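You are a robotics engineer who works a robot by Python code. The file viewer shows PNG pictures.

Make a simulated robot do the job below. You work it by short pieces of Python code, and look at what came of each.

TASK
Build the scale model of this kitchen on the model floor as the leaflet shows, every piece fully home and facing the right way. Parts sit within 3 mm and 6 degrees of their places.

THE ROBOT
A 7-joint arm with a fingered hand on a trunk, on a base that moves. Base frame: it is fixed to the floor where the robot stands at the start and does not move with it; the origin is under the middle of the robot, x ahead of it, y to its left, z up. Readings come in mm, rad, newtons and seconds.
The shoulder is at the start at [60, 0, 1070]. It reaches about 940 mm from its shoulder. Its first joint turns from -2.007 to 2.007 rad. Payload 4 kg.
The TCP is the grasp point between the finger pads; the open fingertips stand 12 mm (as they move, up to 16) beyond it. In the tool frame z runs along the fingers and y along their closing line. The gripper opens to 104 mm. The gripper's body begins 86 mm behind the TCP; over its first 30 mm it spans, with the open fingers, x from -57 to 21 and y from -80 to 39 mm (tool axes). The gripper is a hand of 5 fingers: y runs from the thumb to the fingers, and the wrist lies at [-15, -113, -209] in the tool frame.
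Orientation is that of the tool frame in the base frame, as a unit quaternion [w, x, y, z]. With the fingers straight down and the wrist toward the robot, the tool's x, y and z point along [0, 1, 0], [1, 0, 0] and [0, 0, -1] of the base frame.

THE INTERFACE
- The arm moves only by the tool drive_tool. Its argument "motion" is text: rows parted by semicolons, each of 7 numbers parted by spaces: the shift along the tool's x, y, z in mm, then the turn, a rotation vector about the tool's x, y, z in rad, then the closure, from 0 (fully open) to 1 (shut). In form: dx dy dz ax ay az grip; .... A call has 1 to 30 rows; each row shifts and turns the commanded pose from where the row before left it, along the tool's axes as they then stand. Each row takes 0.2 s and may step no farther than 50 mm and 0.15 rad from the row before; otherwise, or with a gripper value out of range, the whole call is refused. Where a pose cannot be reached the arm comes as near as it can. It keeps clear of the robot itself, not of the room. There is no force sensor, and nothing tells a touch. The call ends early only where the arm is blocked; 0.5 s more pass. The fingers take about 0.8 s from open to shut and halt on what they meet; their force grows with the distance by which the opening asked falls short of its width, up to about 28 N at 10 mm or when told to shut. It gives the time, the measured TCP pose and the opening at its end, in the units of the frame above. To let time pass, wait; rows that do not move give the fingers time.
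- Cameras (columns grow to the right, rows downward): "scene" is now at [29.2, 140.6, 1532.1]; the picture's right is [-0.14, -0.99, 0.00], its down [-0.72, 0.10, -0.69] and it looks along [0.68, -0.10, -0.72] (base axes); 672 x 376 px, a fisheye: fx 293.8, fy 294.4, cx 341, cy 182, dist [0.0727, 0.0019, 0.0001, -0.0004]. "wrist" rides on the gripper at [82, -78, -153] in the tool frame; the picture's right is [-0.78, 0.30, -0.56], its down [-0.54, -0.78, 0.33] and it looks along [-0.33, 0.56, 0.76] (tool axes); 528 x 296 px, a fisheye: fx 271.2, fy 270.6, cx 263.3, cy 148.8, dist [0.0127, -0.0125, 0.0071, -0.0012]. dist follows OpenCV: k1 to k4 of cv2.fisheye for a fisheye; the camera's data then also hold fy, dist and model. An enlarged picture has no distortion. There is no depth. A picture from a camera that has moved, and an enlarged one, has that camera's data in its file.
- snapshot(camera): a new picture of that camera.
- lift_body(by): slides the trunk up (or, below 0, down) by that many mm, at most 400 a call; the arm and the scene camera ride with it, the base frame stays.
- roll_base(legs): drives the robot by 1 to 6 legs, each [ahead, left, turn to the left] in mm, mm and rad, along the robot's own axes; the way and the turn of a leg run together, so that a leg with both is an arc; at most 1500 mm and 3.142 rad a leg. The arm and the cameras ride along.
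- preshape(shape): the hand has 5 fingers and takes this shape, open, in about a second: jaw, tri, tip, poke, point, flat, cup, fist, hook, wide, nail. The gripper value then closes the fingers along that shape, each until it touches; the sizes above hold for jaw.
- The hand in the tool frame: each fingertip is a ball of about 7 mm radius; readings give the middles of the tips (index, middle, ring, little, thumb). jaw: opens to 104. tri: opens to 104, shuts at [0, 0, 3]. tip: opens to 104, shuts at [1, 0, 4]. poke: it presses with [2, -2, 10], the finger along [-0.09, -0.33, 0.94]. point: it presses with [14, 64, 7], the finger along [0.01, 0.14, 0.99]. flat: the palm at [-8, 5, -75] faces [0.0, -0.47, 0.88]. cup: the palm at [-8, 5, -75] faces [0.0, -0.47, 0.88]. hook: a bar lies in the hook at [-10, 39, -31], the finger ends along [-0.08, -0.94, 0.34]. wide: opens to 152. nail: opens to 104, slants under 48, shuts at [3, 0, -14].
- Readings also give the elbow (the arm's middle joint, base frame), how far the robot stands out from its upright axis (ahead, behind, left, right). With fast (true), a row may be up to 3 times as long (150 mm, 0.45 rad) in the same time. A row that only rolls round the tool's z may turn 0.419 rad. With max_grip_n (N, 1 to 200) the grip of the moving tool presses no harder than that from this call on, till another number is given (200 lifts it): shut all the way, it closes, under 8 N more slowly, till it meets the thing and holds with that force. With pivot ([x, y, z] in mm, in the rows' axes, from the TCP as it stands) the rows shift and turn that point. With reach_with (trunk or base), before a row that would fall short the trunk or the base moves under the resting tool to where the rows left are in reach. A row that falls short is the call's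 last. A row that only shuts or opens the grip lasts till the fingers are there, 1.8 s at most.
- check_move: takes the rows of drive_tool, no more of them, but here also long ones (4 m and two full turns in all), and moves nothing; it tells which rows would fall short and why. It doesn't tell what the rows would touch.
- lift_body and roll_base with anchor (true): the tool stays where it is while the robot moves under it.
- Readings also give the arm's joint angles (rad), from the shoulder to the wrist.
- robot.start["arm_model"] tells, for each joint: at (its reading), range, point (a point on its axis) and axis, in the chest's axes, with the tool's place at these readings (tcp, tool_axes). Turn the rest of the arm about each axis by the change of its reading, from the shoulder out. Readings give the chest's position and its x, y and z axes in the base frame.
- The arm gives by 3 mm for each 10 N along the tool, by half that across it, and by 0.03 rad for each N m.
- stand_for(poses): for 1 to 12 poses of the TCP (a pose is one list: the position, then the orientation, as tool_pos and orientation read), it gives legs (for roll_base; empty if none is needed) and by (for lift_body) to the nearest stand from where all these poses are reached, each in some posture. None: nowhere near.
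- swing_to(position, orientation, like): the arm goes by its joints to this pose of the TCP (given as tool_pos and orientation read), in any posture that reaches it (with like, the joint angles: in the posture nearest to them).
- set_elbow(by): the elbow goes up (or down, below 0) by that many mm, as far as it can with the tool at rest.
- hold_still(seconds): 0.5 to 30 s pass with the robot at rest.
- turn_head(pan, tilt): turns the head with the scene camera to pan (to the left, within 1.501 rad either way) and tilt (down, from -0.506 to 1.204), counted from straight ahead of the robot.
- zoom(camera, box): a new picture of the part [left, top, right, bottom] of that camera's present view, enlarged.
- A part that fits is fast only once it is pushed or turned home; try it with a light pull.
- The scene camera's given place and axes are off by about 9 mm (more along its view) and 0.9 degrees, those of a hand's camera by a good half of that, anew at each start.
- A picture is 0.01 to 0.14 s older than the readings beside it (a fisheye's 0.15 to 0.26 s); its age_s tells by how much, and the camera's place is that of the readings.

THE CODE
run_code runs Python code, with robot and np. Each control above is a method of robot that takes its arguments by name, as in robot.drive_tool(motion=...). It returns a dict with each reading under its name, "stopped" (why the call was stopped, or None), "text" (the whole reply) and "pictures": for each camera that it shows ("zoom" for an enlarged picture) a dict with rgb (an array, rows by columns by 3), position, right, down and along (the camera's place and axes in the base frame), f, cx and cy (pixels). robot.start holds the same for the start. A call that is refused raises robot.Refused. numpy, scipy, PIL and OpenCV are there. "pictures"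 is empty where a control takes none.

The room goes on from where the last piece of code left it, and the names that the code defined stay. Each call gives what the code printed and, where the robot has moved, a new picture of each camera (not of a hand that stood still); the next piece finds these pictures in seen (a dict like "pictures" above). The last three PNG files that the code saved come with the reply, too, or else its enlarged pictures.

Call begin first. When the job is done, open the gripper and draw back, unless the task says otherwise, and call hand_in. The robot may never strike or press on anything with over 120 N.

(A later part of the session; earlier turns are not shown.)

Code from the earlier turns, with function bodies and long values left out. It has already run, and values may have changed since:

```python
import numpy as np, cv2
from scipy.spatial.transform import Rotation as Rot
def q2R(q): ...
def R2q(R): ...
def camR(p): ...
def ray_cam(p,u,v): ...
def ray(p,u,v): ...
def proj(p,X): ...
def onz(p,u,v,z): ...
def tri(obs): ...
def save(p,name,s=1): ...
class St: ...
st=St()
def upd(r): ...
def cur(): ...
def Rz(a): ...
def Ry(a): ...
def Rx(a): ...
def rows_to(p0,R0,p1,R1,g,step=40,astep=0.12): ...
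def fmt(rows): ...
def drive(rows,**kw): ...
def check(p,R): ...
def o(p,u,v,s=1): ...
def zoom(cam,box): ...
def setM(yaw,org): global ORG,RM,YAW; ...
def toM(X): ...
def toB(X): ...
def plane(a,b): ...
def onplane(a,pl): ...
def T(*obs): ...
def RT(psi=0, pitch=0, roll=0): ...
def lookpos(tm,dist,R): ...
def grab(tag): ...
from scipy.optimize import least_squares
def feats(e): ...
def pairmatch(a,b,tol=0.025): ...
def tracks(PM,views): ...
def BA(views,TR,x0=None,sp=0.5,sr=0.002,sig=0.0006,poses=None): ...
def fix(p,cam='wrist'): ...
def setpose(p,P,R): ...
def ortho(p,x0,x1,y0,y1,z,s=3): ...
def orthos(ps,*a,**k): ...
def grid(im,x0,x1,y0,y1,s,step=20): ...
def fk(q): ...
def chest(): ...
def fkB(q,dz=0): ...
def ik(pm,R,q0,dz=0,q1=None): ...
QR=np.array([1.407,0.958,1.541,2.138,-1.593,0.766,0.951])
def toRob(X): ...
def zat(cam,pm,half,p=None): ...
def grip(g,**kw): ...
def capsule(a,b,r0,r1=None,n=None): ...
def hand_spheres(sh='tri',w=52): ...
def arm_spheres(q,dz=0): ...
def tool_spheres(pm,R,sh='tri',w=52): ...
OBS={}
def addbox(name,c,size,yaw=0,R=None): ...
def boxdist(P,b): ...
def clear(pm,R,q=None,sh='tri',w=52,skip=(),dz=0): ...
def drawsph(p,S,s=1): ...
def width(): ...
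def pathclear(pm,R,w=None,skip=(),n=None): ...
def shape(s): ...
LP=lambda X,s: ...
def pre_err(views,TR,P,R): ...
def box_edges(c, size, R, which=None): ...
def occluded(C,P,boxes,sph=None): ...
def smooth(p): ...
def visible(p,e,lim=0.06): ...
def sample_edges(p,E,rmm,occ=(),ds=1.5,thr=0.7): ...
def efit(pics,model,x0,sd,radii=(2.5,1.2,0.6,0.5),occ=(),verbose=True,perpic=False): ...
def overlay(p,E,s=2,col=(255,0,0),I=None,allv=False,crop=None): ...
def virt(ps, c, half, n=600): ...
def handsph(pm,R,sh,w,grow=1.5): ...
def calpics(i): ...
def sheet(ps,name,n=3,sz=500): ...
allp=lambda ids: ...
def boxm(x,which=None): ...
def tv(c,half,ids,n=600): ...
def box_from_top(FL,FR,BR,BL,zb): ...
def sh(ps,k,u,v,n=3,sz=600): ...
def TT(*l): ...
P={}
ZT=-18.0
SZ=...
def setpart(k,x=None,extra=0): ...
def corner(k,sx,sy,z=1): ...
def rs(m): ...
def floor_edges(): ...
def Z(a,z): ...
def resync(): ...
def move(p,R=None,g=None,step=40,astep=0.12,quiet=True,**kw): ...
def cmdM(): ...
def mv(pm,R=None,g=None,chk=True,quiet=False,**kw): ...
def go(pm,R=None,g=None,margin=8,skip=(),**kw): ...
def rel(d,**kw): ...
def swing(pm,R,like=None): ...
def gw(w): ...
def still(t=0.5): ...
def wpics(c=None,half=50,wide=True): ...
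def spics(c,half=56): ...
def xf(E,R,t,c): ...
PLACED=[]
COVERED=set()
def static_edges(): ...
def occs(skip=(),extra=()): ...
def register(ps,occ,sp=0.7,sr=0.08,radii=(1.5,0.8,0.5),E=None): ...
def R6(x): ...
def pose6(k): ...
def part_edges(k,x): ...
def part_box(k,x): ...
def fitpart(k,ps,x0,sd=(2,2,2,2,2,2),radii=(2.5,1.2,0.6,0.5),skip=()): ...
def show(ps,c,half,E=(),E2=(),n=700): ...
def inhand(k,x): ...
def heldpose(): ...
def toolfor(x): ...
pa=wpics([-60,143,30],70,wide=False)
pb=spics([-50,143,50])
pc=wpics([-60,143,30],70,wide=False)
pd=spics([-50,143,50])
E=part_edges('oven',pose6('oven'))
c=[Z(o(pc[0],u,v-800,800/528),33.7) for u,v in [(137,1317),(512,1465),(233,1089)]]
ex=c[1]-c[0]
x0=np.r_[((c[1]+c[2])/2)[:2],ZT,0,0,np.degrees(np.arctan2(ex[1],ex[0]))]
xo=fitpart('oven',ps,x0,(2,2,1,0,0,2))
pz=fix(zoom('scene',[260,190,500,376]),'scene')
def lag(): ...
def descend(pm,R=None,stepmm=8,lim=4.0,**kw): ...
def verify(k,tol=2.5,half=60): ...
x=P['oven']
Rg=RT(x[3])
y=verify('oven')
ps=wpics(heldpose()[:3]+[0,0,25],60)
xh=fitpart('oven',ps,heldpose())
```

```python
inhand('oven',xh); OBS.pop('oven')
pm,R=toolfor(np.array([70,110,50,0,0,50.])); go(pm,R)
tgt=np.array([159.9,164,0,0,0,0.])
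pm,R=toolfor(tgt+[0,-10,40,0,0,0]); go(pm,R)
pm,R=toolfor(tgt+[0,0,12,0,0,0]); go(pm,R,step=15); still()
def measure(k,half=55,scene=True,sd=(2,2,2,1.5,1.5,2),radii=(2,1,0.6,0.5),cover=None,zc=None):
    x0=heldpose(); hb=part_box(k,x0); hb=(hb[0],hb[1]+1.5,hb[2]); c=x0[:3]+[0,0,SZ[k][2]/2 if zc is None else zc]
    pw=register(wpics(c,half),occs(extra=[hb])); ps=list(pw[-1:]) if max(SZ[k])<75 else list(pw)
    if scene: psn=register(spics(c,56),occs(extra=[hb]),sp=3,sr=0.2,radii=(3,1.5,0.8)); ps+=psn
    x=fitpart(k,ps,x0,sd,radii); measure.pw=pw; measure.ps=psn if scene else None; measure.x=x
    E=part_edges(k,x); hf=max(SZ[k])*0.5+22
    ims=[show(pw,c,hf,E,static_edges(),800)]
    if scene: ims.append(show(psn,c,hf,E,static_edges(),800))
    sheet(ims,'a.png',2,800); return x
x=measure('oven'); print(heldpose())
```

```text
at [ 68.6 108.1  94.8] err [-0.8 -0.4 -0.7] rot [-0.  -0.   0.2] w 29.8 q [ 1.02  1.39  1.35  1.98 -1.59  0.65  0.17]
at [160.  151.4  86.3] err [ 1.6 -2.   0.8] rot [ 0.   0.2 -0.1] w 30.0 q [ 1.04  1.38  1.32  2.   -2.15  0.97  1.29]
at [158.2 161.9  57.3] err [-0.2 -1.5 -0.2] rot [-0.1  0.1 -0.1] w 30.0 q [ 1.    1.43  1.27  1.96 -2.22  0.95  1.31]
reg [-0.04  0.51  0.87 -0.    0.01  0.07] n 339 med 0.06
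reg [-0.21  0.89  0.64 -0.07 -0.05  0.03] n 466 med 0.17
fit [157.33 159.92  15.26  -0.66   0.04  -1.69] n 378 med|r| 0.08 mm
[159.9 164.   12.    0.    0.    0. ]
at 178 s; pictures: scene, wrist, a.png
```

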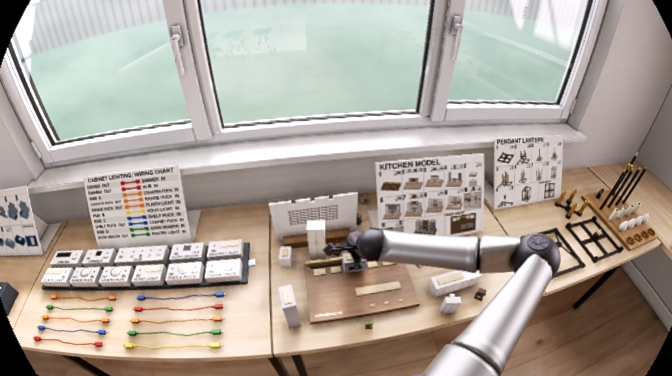

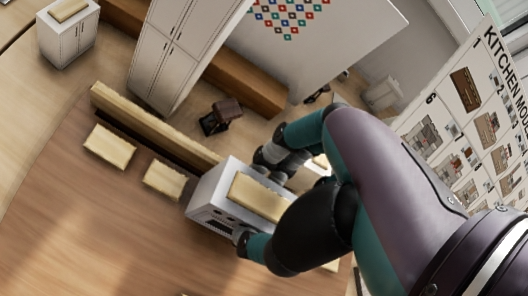

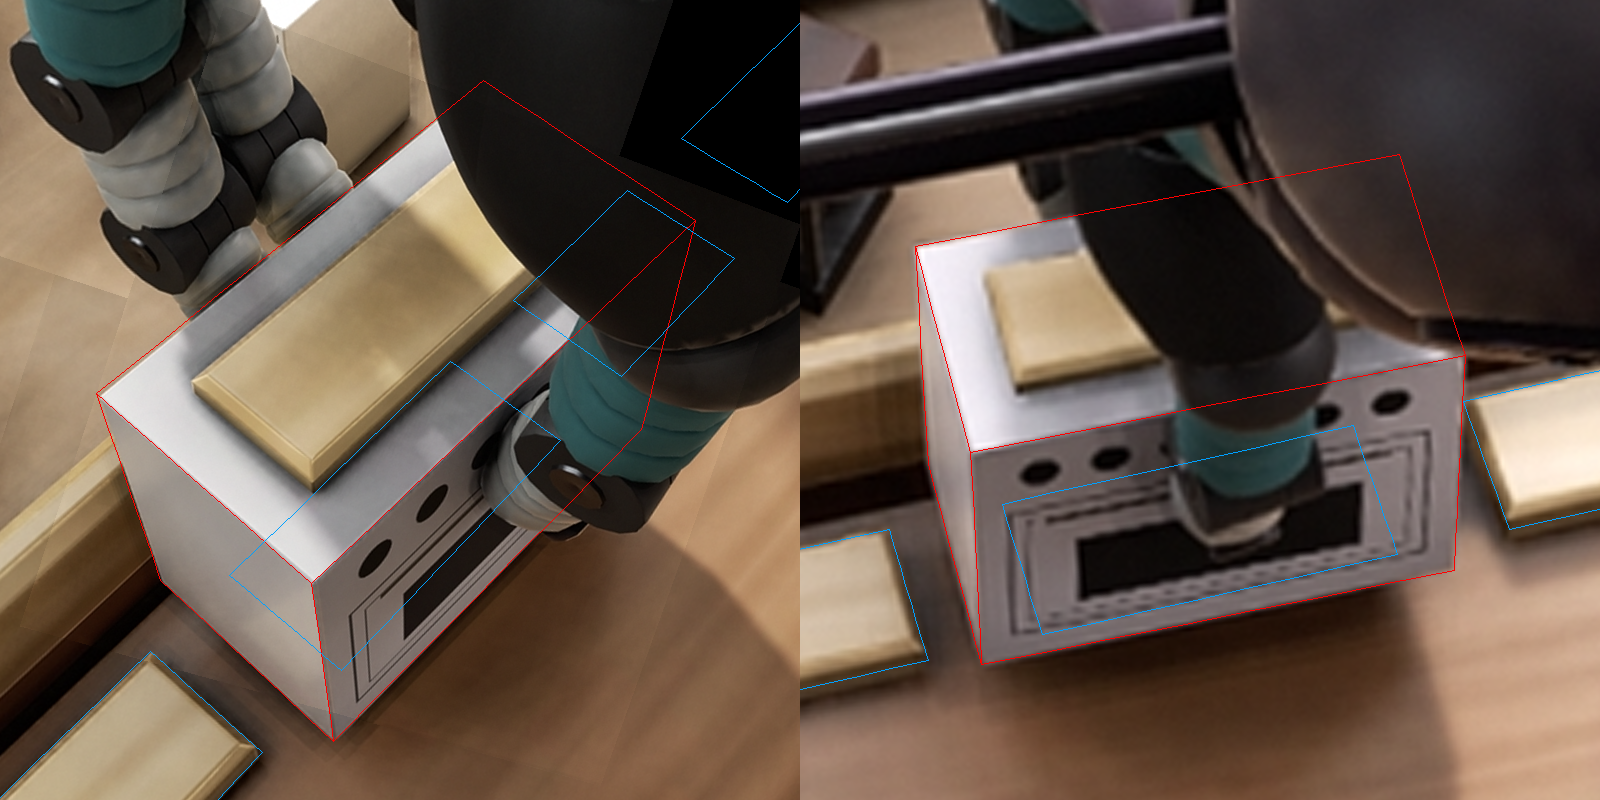

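```python
def servo(k,t,n=3,tol=0.5,atol=0.6,**kw):
    for i in range(n):
        pm,R=toolfor(t); mv(pm,R,step=5,astep=0.02,quiet=True); still(); x=measure(k,**kw); e=x-t; inhand(k,x)
        print('   err',e,'lag',lag())
        if abs(e[:2]).max()<tol and abs(e[3:]).max()<atol and abs(e[2])<1.5: break
    return x
inhand('oven',x)
x=servo('oven',tgt+[0,0,9.5,0,0,0])
```

```text
reg [ 0.08 -0.03  1.13 -0.06  0.04  0.01] n 345 med 0.04
reg [ 0.18  1.21  0.31 -0.07 -0.03  0.06] n 455 med 0.17
fit [159.89 164.8    9.     0.05  -0.05   0.08] n 349 med|r| 0.06 mm
   err [-0.01  0.8  -0.5   0.05 -0.05  0.08] lag [-1.51 -1.69 -0.79]
reg [ 0.04 -0.95  0.61 -0.    0.02  0.08] n 345 med 0.05
reg [ 0.06  1.06  0.26 -0.06 -0.04  0.06] n 452 med 0.17
fit [159.83 163.73  10.     0.1   -0.05   0.05] n 358 med|r| 0.07 mm
   err [-0.07 -0.27  0.5   0.1  -0.05  0.05] lag [-2.14 -1.6  -0.78]
at 181 s; pictures: scene, wrist, a.png
```

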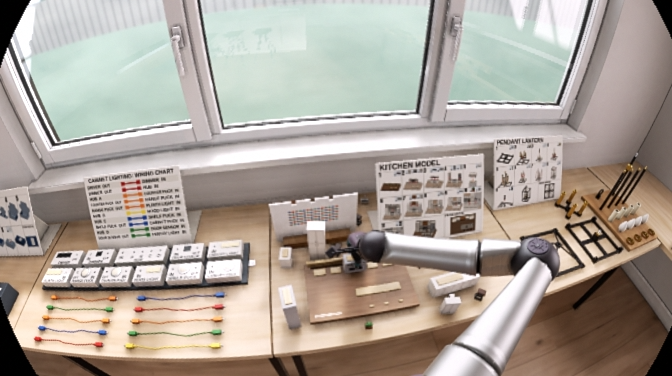

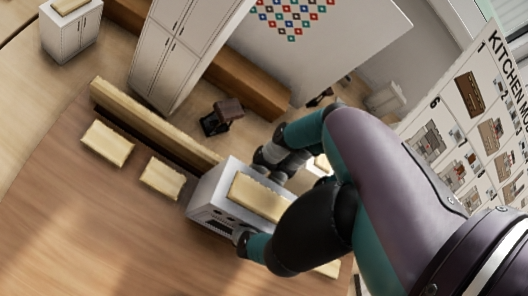

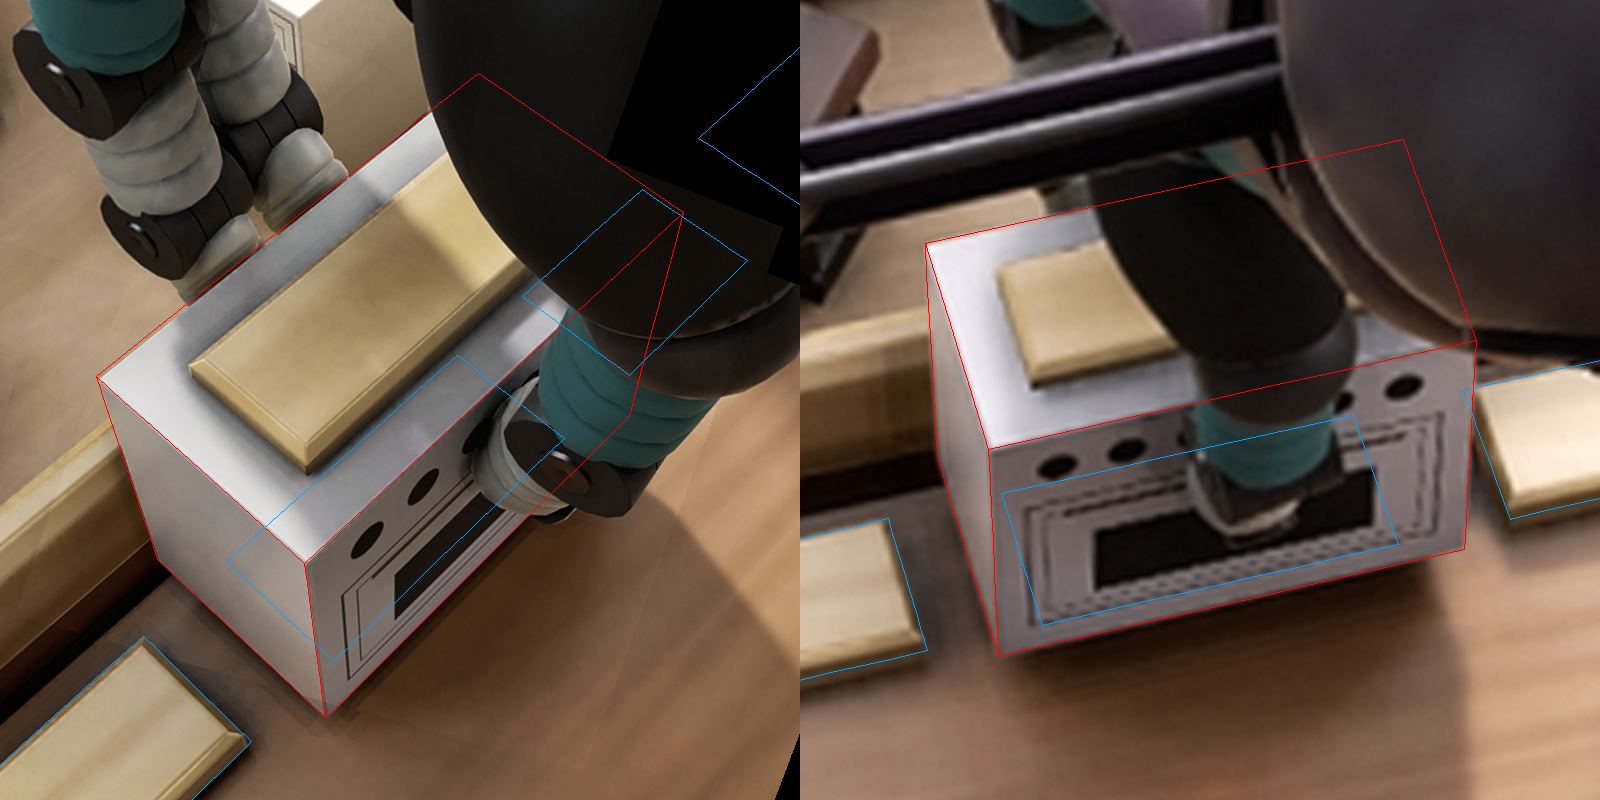

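```python
def lower(k,steps,**kw):
    for dz in steps:
        rel([0,0,-dz],step=2,quiet=True,chk=False); still()
        hp=heldpose(); hold=st.hold; xi=hp.copy(); xi[2]=max(hp[2],kw.get('zmin',0)); inhand(k,xi)
        x=measure(k,**{a:b for a,b in kw.items() if a!='zmin'}); st.hold=hold
        print('   cmd z %.1f'%hp[2],'part',x,'lag',lag(),'w',width())
    return x
x=lower('oven',[5,3,2,2])
```

```text
reg [-2.46 -0.14  1.08  0.15 -0.7  -0.03] n 352 med 0.05
reg [ 0.3   0.59  0.17 -0.04 -0.03  0.07] n 447 med 0.15
fit [159.92 164.01   5.13   0.22   1.5    0.08] n 353 med|r| 0.09 mm
   cmd z 5.0 part [159.92 164.01   5.13   0.22   1.5    0.08] lag [-0.23  0.18 -0.68] w 29.9
reg [-0.17 -0.35  0.38  0.07  0.01  0.07] n 350 med 0.05
reg [ 0.43  0.59  0.17 -0.04 -0.02  0.07] n 442 med 0.15
fit [159.99 164.28   2.7    0.27   1.49  -0.13] n 360 med|r| 0.06 mm
   cmd z 2.0 part [159.99 164.28   2.7    0.27   1.49  -0.13] lag [0.19 1.   1.82] w 29.9
reg [-3.17 -0.06  0.65 -0.01 -0.72 -0.05] n 337 med 0.13
reg [ 0.31  0.45  0.06 -0.03 -0.03  0.07] n 434 med 0.14
fit [159.68 162.78   3.35  -1.08   1.09  -0.  ] n 308 med|r| 0.09 mm
   cmd z 0.0 part [159.68 162.78   3.35  -1.08   1.09  -0.  ] lag [ 0.08 -0.21  0.72] w 30.0
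reg [ 0.26 -0.    1.29  0.08 -0.01  0.09] n 352 med 0.04
reg [ 0.27  0.47  0.14 -0.03 -0.04  0.07] n 428 med 0.14
fit [160.27 164.26   0.6   -0.24  -0.21  -0.36] n 352 med|r| 0.08 mm
   cmd z -2.0 part [160.27 164.26   0.6   -0.24  -0.21  -0.36] lag [-1.07 -1.05  2.22] w 30.0
at 186 s; pictures: scene, wrist, a.png
```

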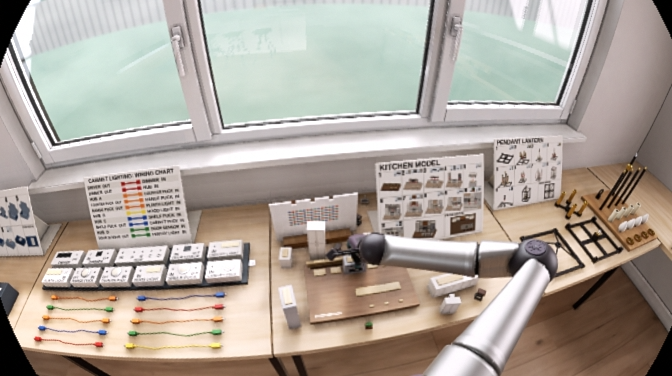

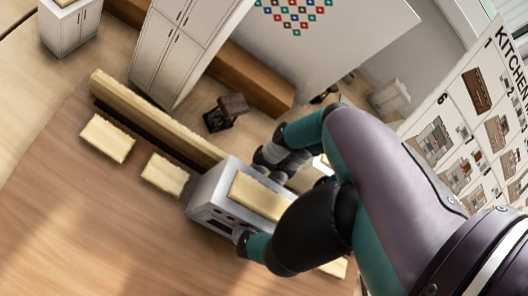

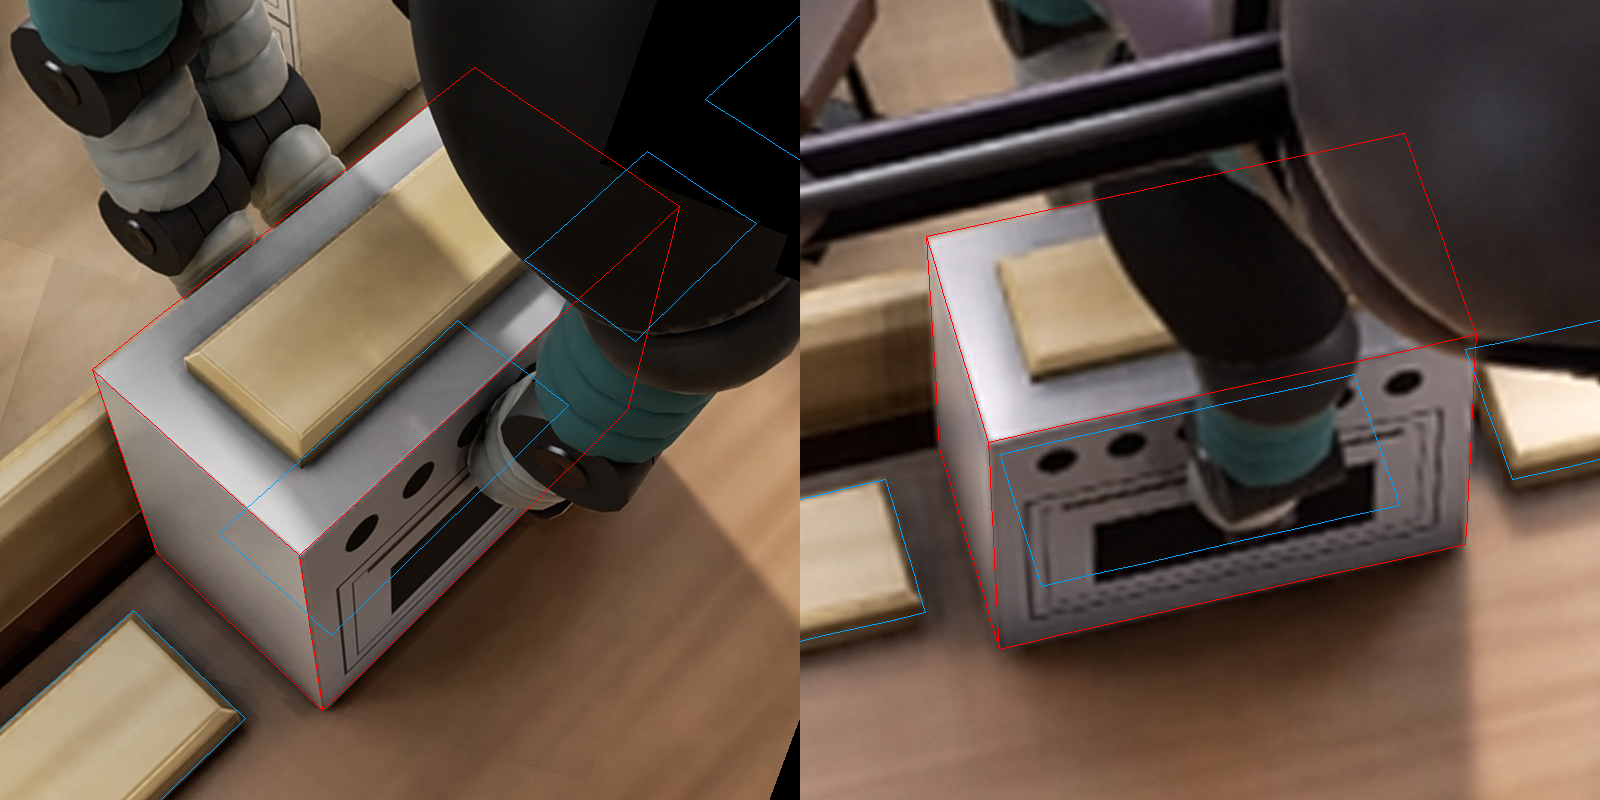

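```python
src6=r'''
def efit(pics,model,x0,sd,radii=(2.5,1.2,0.6,0.5),occ=(),verbose=True,perpic=False,wd=0.35):
    x0=np.array(x0,float); sd=np.array(sd,float); x=x0.copy(); free=sd>0
    mod=(lambda x,i: model(x,i)) if perpic else (lambda x,i: model(x))
    for rm in radii:
        S=[sample_edges(p,mod(x,i),rm,occ) for i,p in enumerate(pics)]; sc=max(0.15,rm*0.25)
        def raw(y):
            xx=x0.copy(); xx[free]=y; out=[np.zeros(0)]; E=None
            for i,(p,s_) in enumerate(zip(pics,S)):
                if not len(s_): continue
                if E is None or perpic: E=mod(xx,i); A=np.array([e[0] for e in E]); B=np.array([e[1] for e in E])
                k=s_[:,0].astype(int); P=A[k]+s_[:,1:2]*(B[k]-A[k])
                out.append(((proj(p,toB(P))-s_[:,2:4])*s_[:,4:6]).sum(1)/s_[:,6])
            return np.concatenate(out)
        def res(y):
            r=raw(y)/sc; return np.r_[wd*np.sign(r)*np.sqrt(np.log1p(r*r)),(y-x0[free])/sd[free]]
        s=least_squares(res,x[free]); x[free]=s.x
    r=raw(x[free]); efit.r=r; efit.S=S; efit.s=s; efit.med=np.median(abs(r)) if len(r) else 9
    if verbose: print('fit',x,'n',len(r),'med %.2f'%efit.med)
    return x
def register(ps,occ,sp=0.6,sr=0.07,radii=(1.5,0.8,0.5),E=None,verbose=False):
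    E0=static_edges() if E is None else E; C=toM(ps[0]['position'])
    x=efit(ps,lambda x:xf(E0,Rot.from_rotvec(np.radians(x[3:])).as_matrix(),x[:3],C),np.zeros(6),[sp]*3+[sr]*3,radii=radii,occ=occ,verbose=False)
    Rm=Rot.from_rotvec(np.radians(x[3:])).as_matrix()
    if verbose or np.linalg.norm(x[:3])>4*sp or len(efit.r)<40: print('reg',x,'n',len(efit.r),'med %.2f'%efit.med)
    Cn=Rm.T@(-x[:3])+C
    return [setpose(p,toB(Cn),RM@Rm.T@RM.T@camR(p)) for p in ps]
def verify(k,tol=2.8,half=60):
    x=pose6(k); still(); ps=wpics(x[:3]+[0,0,SZ[k][2]*0.7],half,wide=False)
    y=fitpart(k,ps,x,(2,2,0.6,0,0,2))
    verify.I=show(ps,x[:3]+[0,0,SZ[k][2]*0.7],max(SZ[k][:2])*0.5+25,part_edges(k,y),n=600); verify.ps=ps
    if np.linalg.norm(y[:2]-x[:2])>tol or abs(y[5]-x[5])>2.5 or len(efit.r)<40 or efit.med>0.16:
        verify.I.save('v.png'); raise RuntimeError('part not where expected')
    return y
'''
open('h6.py','w').write(src6); exec(src6)
x=lower('oven',[2,2])
```

```text
fit [160.25 164.3    0.55  -0.26  -0.16  -0.29] n 350 med 0.07
   cmd z -4.0 part [160.25 164.3    0.55  -0.26  -0.16  -0.29] lag [-1.05 -0.95  3.92] w 30.0
fit [160.21 164.36   0.5   -0.28  -0.12  -0.3 ] n 337 med 0.07
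   cmd z -6.0 part [160.21 164.36   0.5   -0.28  -0.12  -0.3 ] lag [-0.59 -1.18  4.92] w 30.2
at 187 s; pictures: scene, wrist, a.png
```

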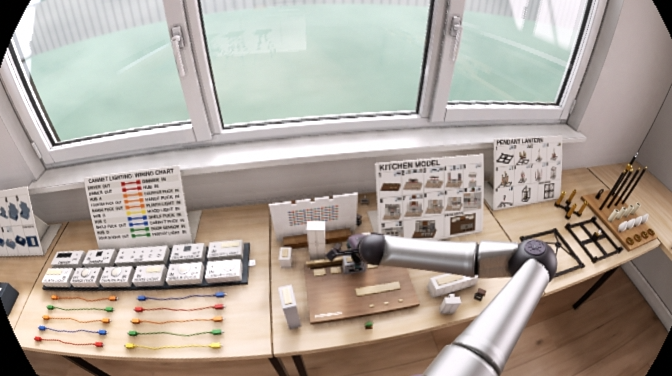

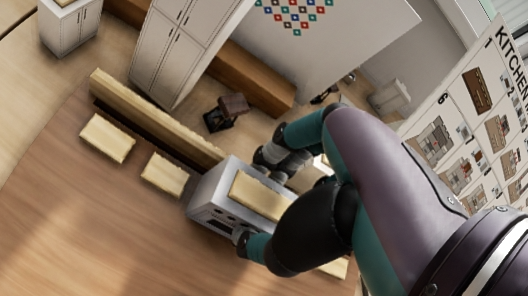

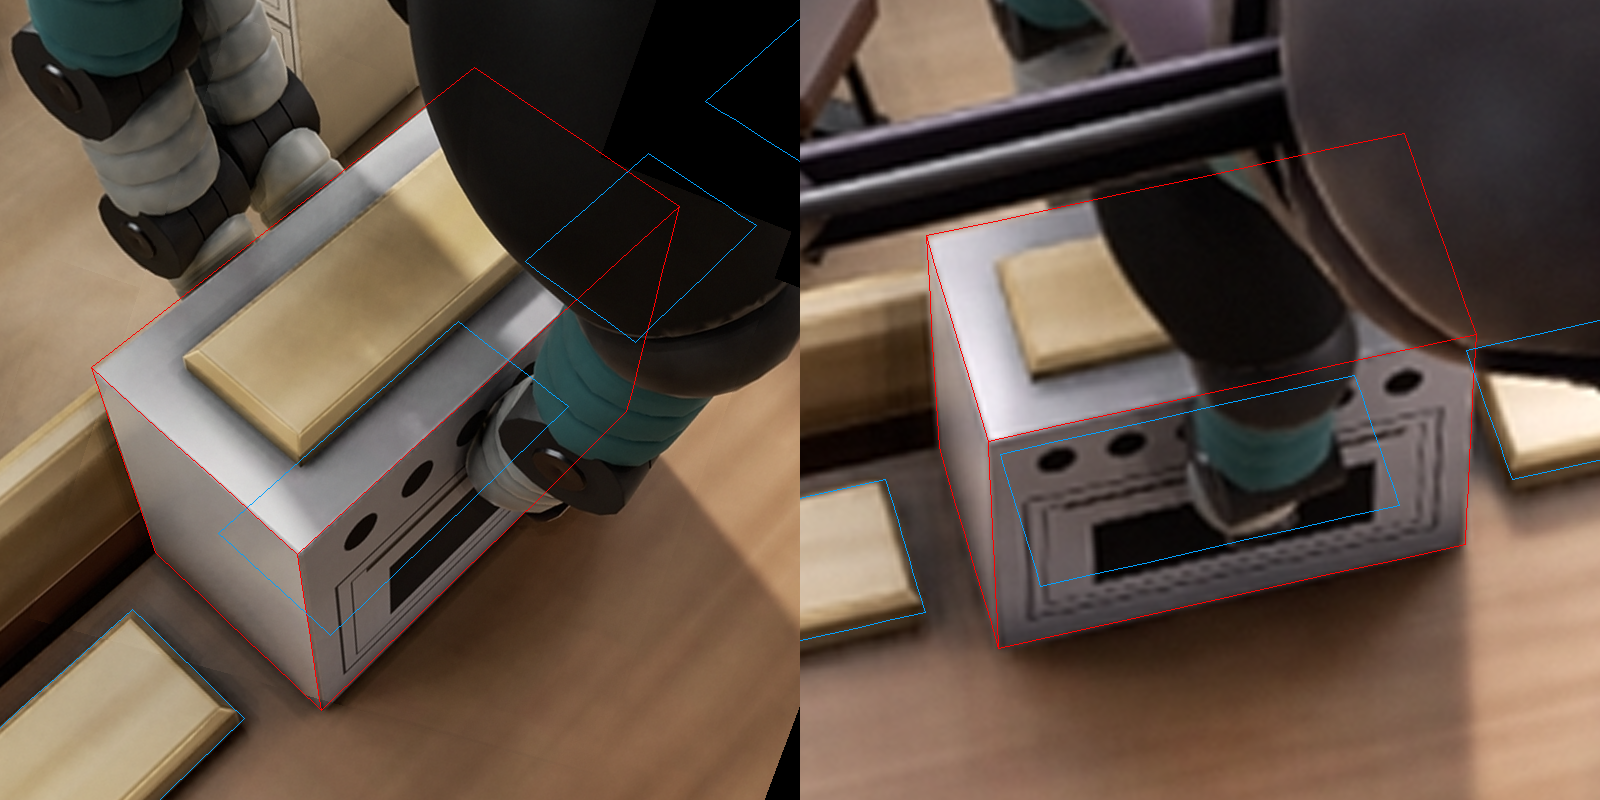

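```python
for dz in (7,1.5):
    rel([0,0,dz],step=2,quiet=True,chk=False); still(); hold=st.hold; hz=heldpose()[2]; inhand('oven',x); y=measure('oven'); st.hold=hold; print(hz,lag())
```

```text
fit [160.15 164.32   0.78   0.14   0.    -0.1 ] n 260 med 0.06
1.0045445465435918 [-0.55  0.16 -0.38]
fit [160.14 163.83   3.48   0.09   0.16  -0.28] n 355 med 0.07
2.504544546543592 [-0.09 -0.07  0.32]
at 190 s; pictures: scene, wrist, a.png
```

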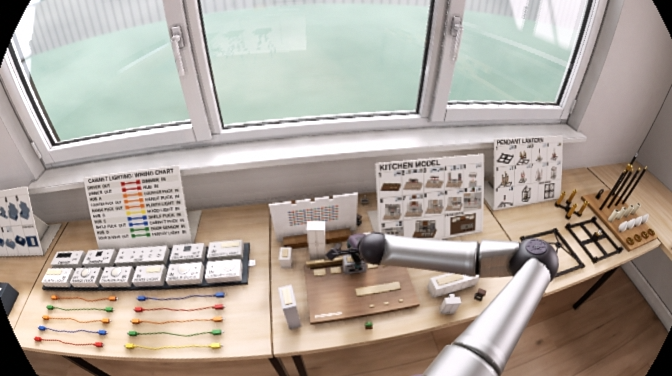

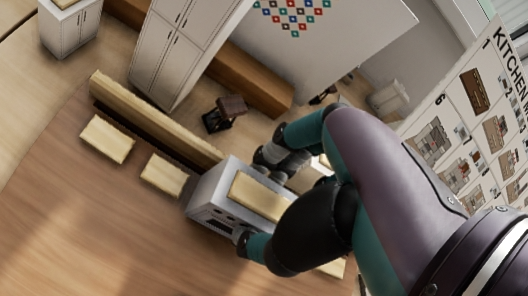

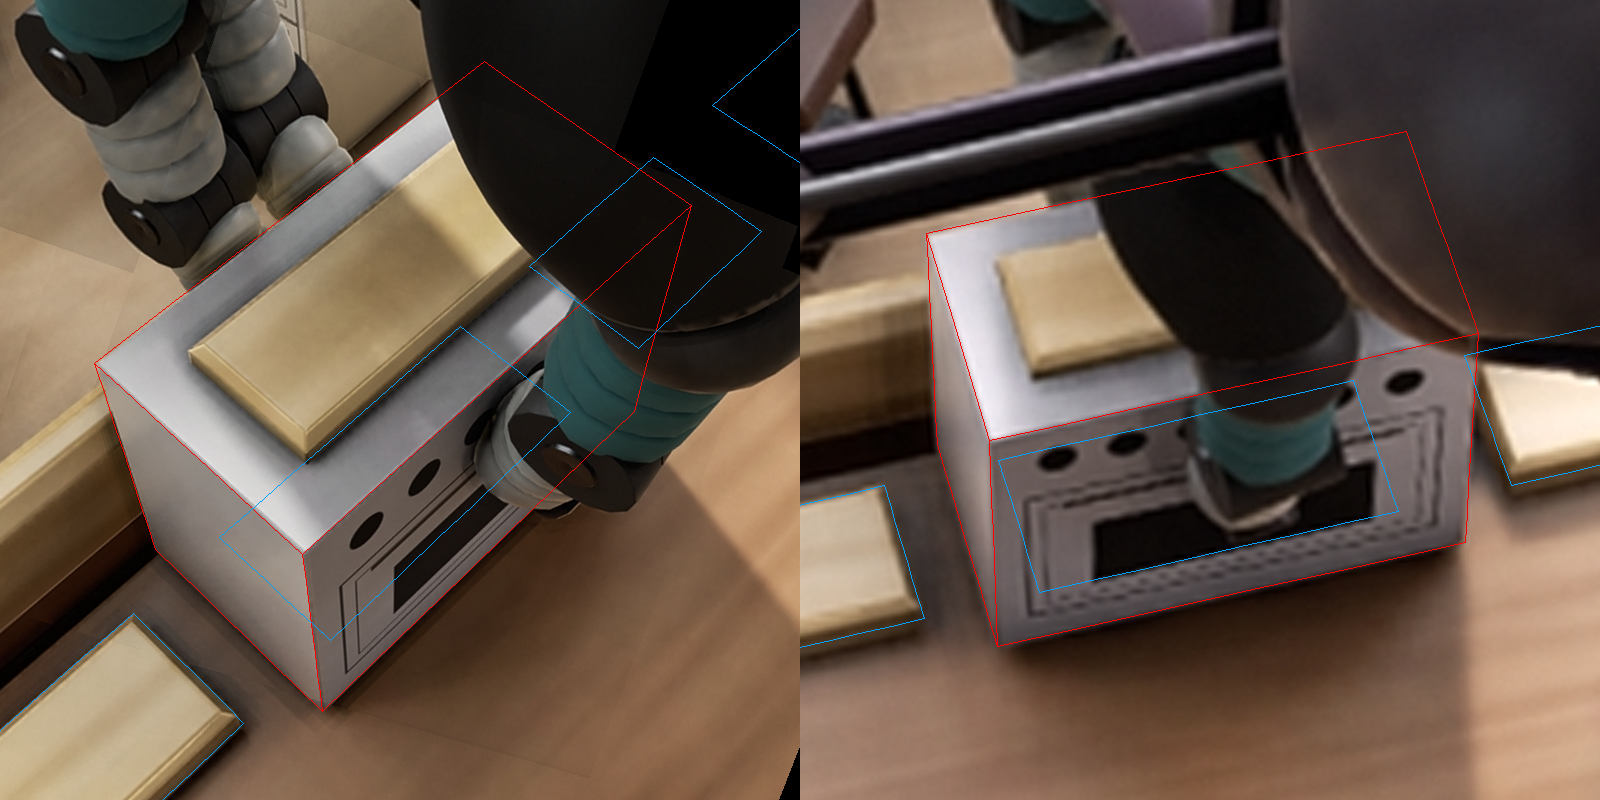

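```python
r=grip(1.0,max_grip_n=25); still()
def probe(k,dzs,x):
    for dz in dzs:
        rel([0,0,dz],step=2,quiet=True,chk=False); still(); hold=st.hold; hz=heldpose()[2]; xi=x.copy(); xi[2]=(x[2]+max(hz,0.5))/2; inhand(k,xi)
        import io,contextlib
        with contextlib.redirect_stdout(io.StringIO()): x=measure(k)
        st.hold=hold; print('cmd %.1f'%hz,'part',x,'cam z %.2f'%toM(measure.pw[0]['position'])[2],'lag z %.1f'%lag()[2])
    return x
x=probe('oven',[-1,-1,-1,-1,-1,-5,6,1,0.5,0.5,0.5,0.5,0.5,0.5,0.5],y)
```

```text
cmd 1.5 part [160.   164.33   2.02   0.93   0.66  -0.14] cam z 198.53 lag z 0.7
cmd 0.5 part [160.39 165.6    1.98   0.48  -0.16  -0.22] cam z 199.00 lag z 1.0
cmd -0.5 part [160.39 165.57   1.86   0.23  -0.21  -0.18] cam z 198.85 lag z 1.8
cmd -1.5 part [160.34 165.59   1.77  -0.19  -0.23  -0.09] cam z 198.63 lag z 1.6
cmd -2.5 part [160.21 164.21   0.79  -0.21  -0.2   -0.29] cam z 196.77 lag z 2.5
cmd -7.5 part [160.48 166.17  -0.71  -0.5   -0.11  -0.15] cam z 195.82 lag z 5.3
cmd -1.5 part [160.33 164.39   0.58  -0.2   -0.27  -0.21] cam z 196.56 lag z 1.0
cmd -0.5 part [160.01 163.78   2.05   1.42  -0.27  -0.07] cam z 196.62 lag z 0.0
cmd 0.0 part [160.24 164.13   0.86  -0.15  -0.19  -0.31] cam z 196.80 lag z -0.4
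cmd 0.5 part [160.21 164.32   1.33   1.69  -0.25  -0.01] cam z 196.79 lag z -0.9
cmd 1.0 part [160.19 164.44   1.14   1.75  -0.21  -0.05] cam z 196.80 lag z -1.4
cmd 1.5 part [160.14 164.41   1.26   1.85  -0.18  -0.03] cam z 196.98 lag z -1.6
cmd 2.0 part [160.32 163.99   1.28  -0.02  -0.16  -0.26] cam z 198.47 lag z -1.5
cmd 2.5 part [160.3  163.96   1.35  -0.    -0.15  -0.27] cam z 198.46 lag z -2.0
cmd 3.0 part [160.11 164.19   1.61   0.06   0.52  -0.32] cam z 197.95 lag z -2.3
at 206 s; pictures: scene, wrist, a.png
```

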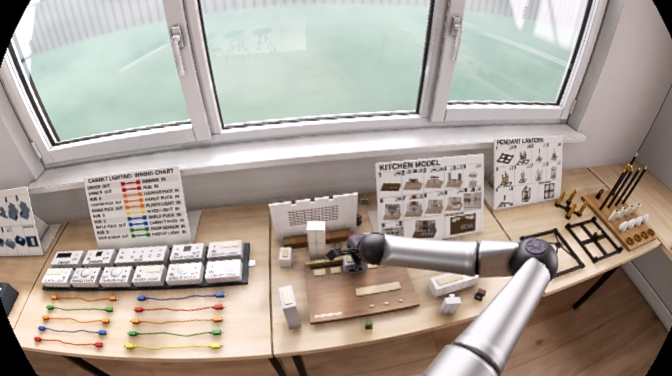

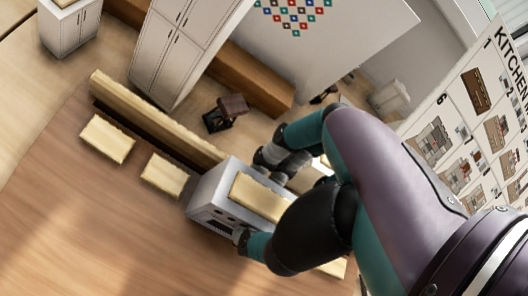

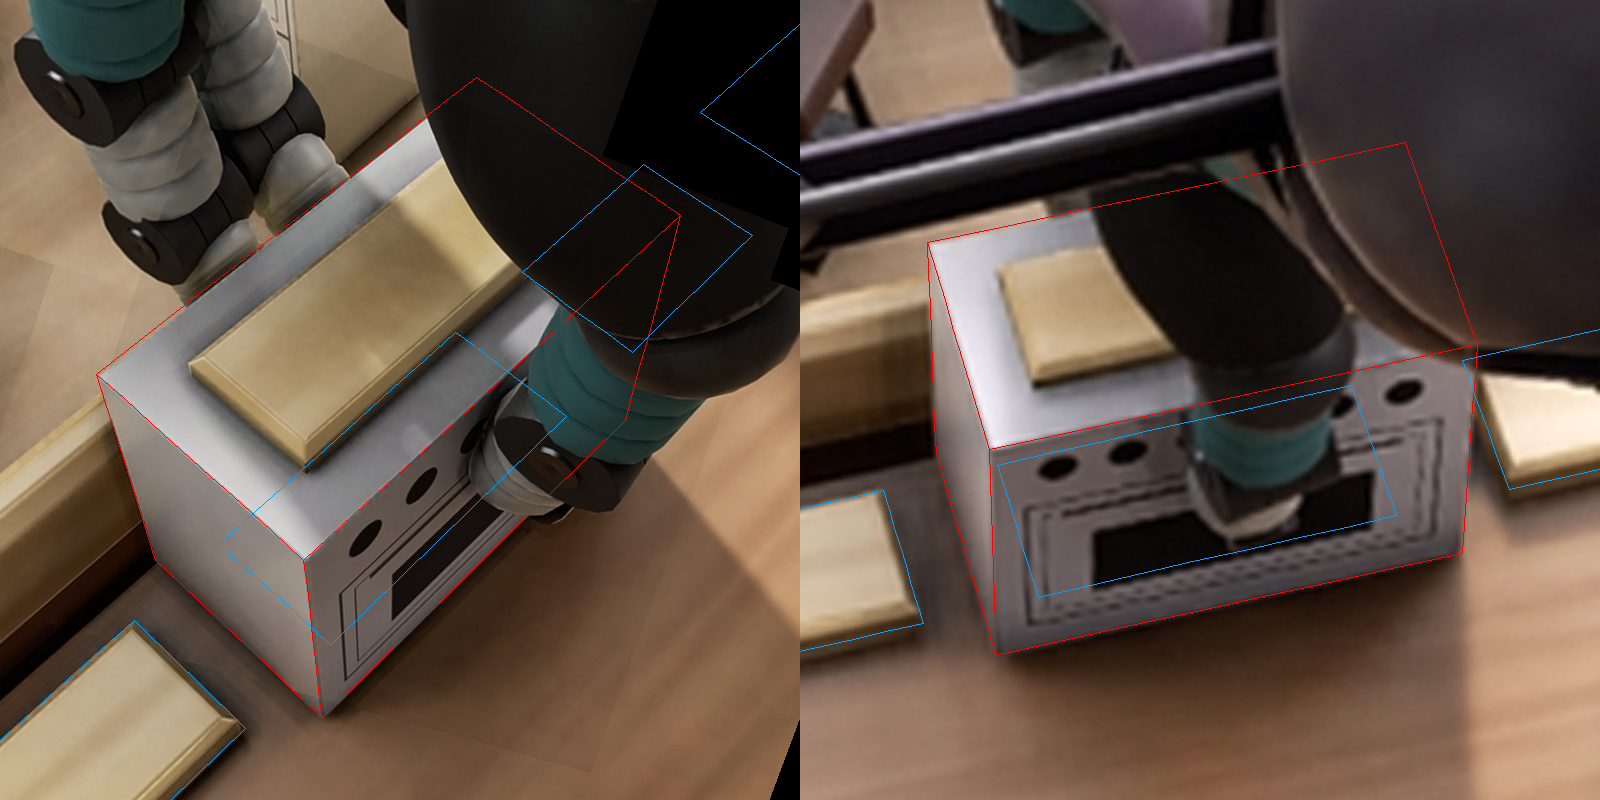

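```python
rel([0,0,-9.5],step=2,quiet=True,chk=False); still(); print(lag())
rel([0,0,5],step=2,quiet=True,chk=False)
def release(w): 
    grip(gw(w)); still(0.5)
release(52)
rel([0,0,45],step=10); still()
def placed(k,x):
    setpart(k,np.r_[x[:3],x[5],SZ[k]]); PLACED.append(k); COVERED.add(k); st.hold=None
def inspect(k,t,half=55,scene=True):
    c=t[:3]+[0,0,SZ[k][2]/2]; hb=part_box(k,t)
    pw=register(wpics(c,half),occs(skip=(k,),extra=[hb])); ps=list(pw)
    if scene: psn=register(spics(c,56),occs(skip=(k,),extra=[hb]),sp=3,sr=0.2,radii=(3,1.5,0.8)); ps+=psn
    x=fitpart(k,ps,t,(1,1,1,1,1,1),(1.2,0.6,0.5)); print('   off',x-t); E=part_edges(k,t); hf=max(SZ[k])*0.5+22
    sheet([show(pw,c,hf,E,static_edges(),800)]+([show(psn,c,hf,E,static_edges(),800)] if scene else []),'a.png',2,800); return x
x=inspect('oven',tgt); placed('oven',tgt)
```

```text
[-0.5   0.76  5.12]
at [160.3 165.9  84. ] err [-0.6 -0.4 -1.8] rot [ 0.  -0.1  0.3] w 53.0 q [ 1.02  1.39  1.31  1.96 -2.16  0.93  1.24]
fit [160.16 164.13   0.58  -0.25  -0.1   -0.35] n 703 med 0.13
   off [ 0.26  0.13  0.58 -0.25 -0.1  -0.35]
at 213 s; pictures: scene, wrist, a.png
```

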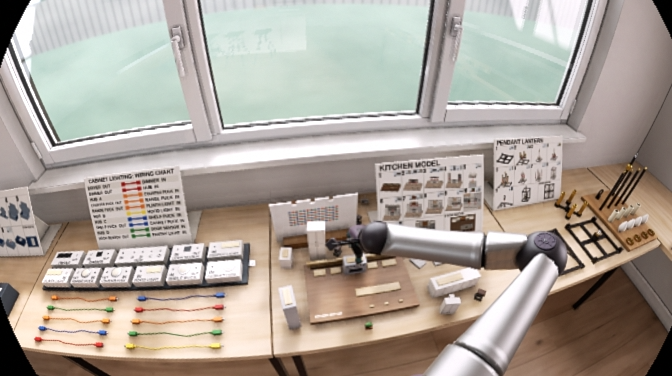

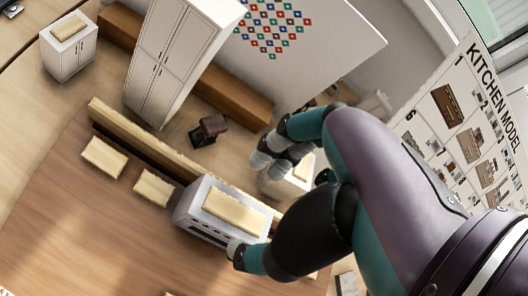

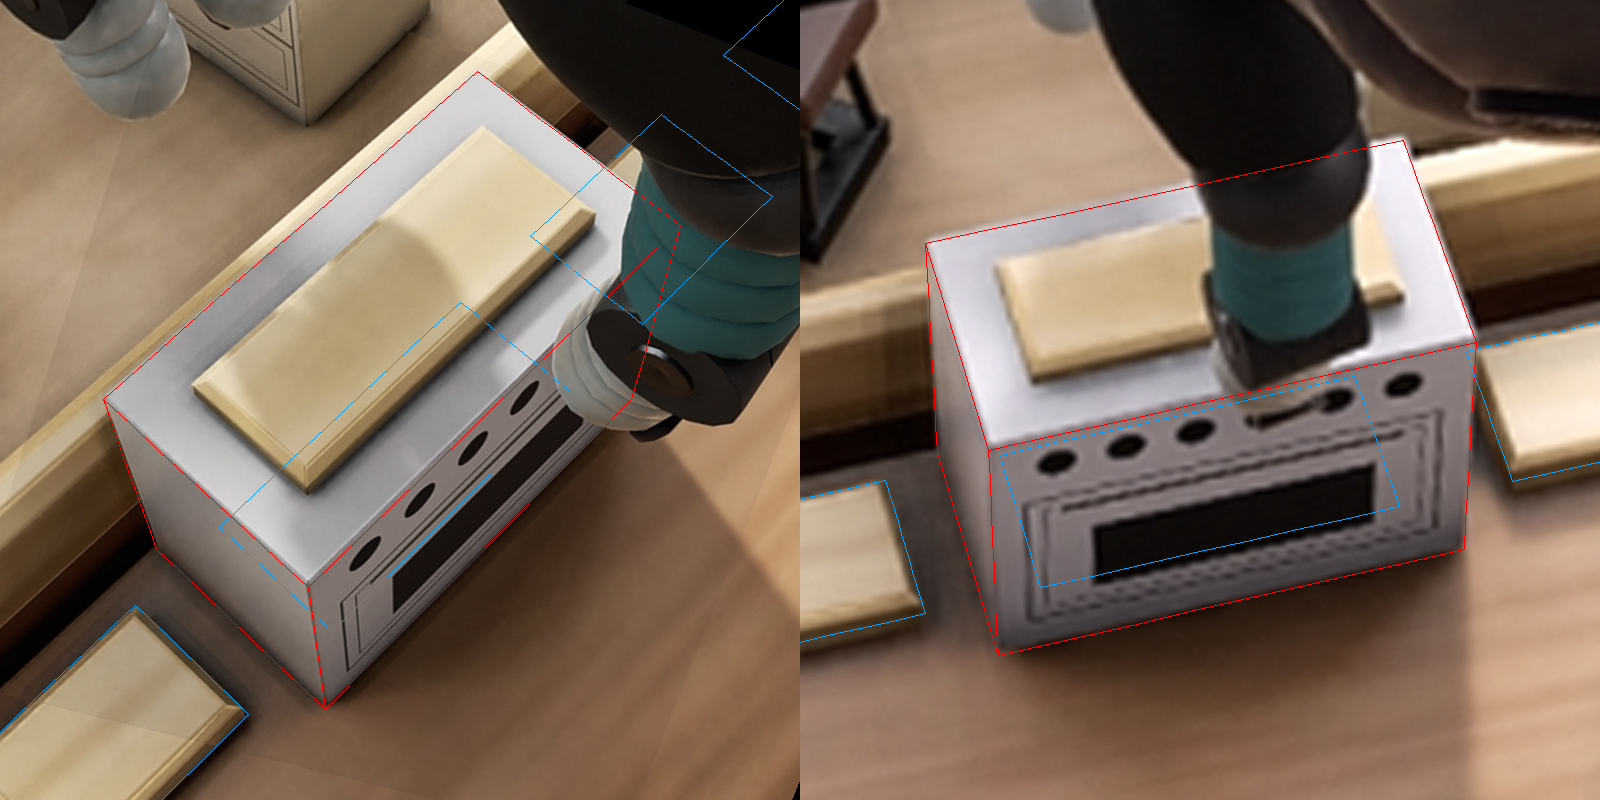

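```python
for k in ('oven','door','draw'): SZ[k]=(SZ[k][0],36,52.0); P[k][6]=52
P['oven'][:4]=[160.1,164.1,0.2,-0.2]; setpart('oven')
x=P['draw']; Rg=RT(x[3],0,15); gp=lambda dx,dy,z: np.r_[x[:2]+(Rz(x[3])@[dx,dy,0])[:2],z]
for dx,dy,w in ((0,0,46),(5,-1,46),(7,-1.5,46)):
    q,e=ik(gp(dx,dy,26),Rg,QR); print(dx,dy,[clear(gp(dx,dy,z),Rg,q,'tri',w,skip=('draw',))[:2] for z in (26,45)])
rel([0,-10,70]); grip(gw(47))
go(gp(15,-8,150),RT(-45,0,10))
go(gp(6,-1,95),Rg); go(gp(6,-1,54),Rg,skip=('draw',),margin=4,step=15)
y=verify('draw'); verify.I.save('a.png')
```

```text
0 0 [[(1.2, 'fing', 'leaflet'), (20.9, 'curl', 'rail')], [(6.5, 'fing', 'leaflet'), (33.5, 'curl', 'oven')]]
5 -1 [[(4.1, 'fing', 'leaflet'), (19.7, 'curl', 'rail')], [(9.4, 'fing', 'leaflet'), (30.6, 'curl', 'oven')]]
7 -1.5 [[(5.5, 'fing', 'leaflet'), (19.5, 'curl', 'rail')], [(10.7, 'fing', 'leaflet'), (29.5, 'curl', 'oven')]]
at [159.8 155.  154.4] err [-1.1 -1.3 -1.4] rot [ 0.1 -0.2  0.3] w 52.8 q [ 1.08  1.26  1.46  2.01 -1.95  0.98  1.16]
at [213.  239.3 149.5] err [-0.6 -1.1 -0.5] rot [-0.2  0.   0. ] w 46.1 q [ 0.9   1.3   1.4   1.7  -2.    1.27  1.81]
at [219.9 248.5  93.9] err [-0.2 -1.4 -1.1] rot [-0.1  0.  -0.1] w 46.1 q [ 0.66  1.44  1.31  1.49 -2.03  1.64  2.48]
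at [219.7 250.6  52.8] err [-0.4  0.7 -1.2] rot [-0.2  0.   0. ] w 46.1 q [ 0.64  1.5   1.26  1.47 -2.08  1.59  2.51]
fit [221.6  256.09 -17.89   0.     0.   -86.44] n 142 med 0.06
at 221 s; pictures: scene, wrist, a.png
```

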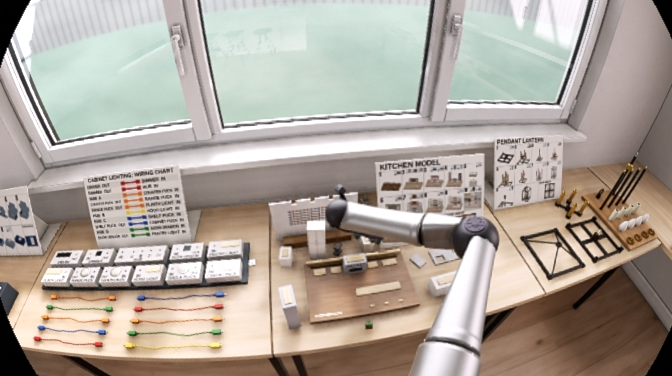

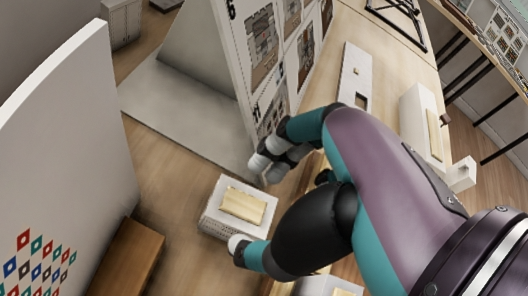

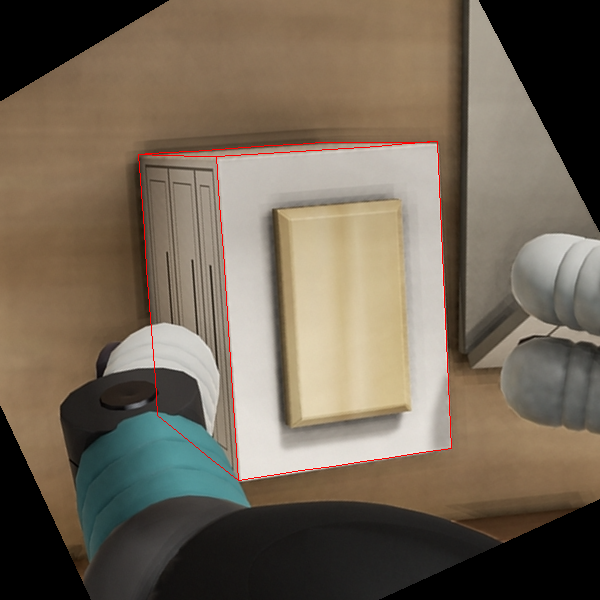

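```python
descend(gp(5,-0.3,27.5))
r=grip(1.0,max_grip_n=20); still(); print(width(),st.r['fingertips'])
inhand('draw',np.r_[(y[:2]+x[:2])/2,ZT,0,0,y[5]]); OBS.pop('draw')
rel([0,0,12],step=6); rel([-3,0,50],step=20); rel([0,0,25],step=20)
tgt=np.array([99.9,164,0,0,0,0.])
pm,R=toolfor(np.array([150,150,95,0,0,-45.])); go(pm,R)
pm,R=toolfor(tgt+[-10,-12,80,0,0,0]); go(pm,R)
pm,R=toolfor(tgt+[-8,-3,20,0,0,0]); go(pm,R,step=15); still()
x=measure('draw',radii=(3,2,1,0.6,0.5)); print(heldpose())
```

```text
down at [221.57 252.59  28.13] lag [0.88 1.68 0.63]
30.4 [[7.5, 21.8, 4.9], [-8.2, 21.1, 3.6], [-24.4, -5.1, -65.5], [-36.7, -6.3, -70.6], [0.6, -22.8, 2.4]]
at [220.2 251.3  39. ] err [-0.5  0.4 -0.5] rot [-0.1 -0.1 -0.1] w 30.4 q [ 0.64  1.51  1.24  1.46 -2.08  1.58  2.52]
at [216.8 252.6  89.6] err [-0.9  1.7  0.1] rot [-0.1 -0.1 -0. ] w 30.4 q [ 0.65  1.42  1.3   1.48 -2.01  1.63  2.48]
at [217.1 251.9 115.3] err [-0.5  1.   0.8] rot [-0.1  0.  -0.1] w 30.4 q [ 0.65  1.38  1.32  1.49 -1.97  1.65  2.46]
at [154.2 147.2 140.1] err [ 1.1  1.3 -0.4] rot [ 0.2 -0.3  0.1] w 30.3 q [ 0.95  1.27  1.41  2.07 -2.09  1.35  2.16]
at [ 93.2 151.1 125.3] err [-1.8 -0.1 -0.2] rot [ 0.1 -0.  -0. ] w 30.3 q [ 1.02  1.31  1.37  2.01 -1.98  0.78  1.36]
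at [ 97.2 160.8  65.2] err [ 0.2  0.6 -0.3] rot [ 0.1 -0.  -0. ] w 30.3 q [ 0.99  1.44  1.26  1.96 -2.16  0.75  1.41]
fit [ 92.8  161.07  18.25  -0.6   -1.61  -0.88] n 230 med 0.11
[ 91.9 161.   20.    0.    0.   -0. ]
at 236 s; pictures: scene, wrist, a.png
```

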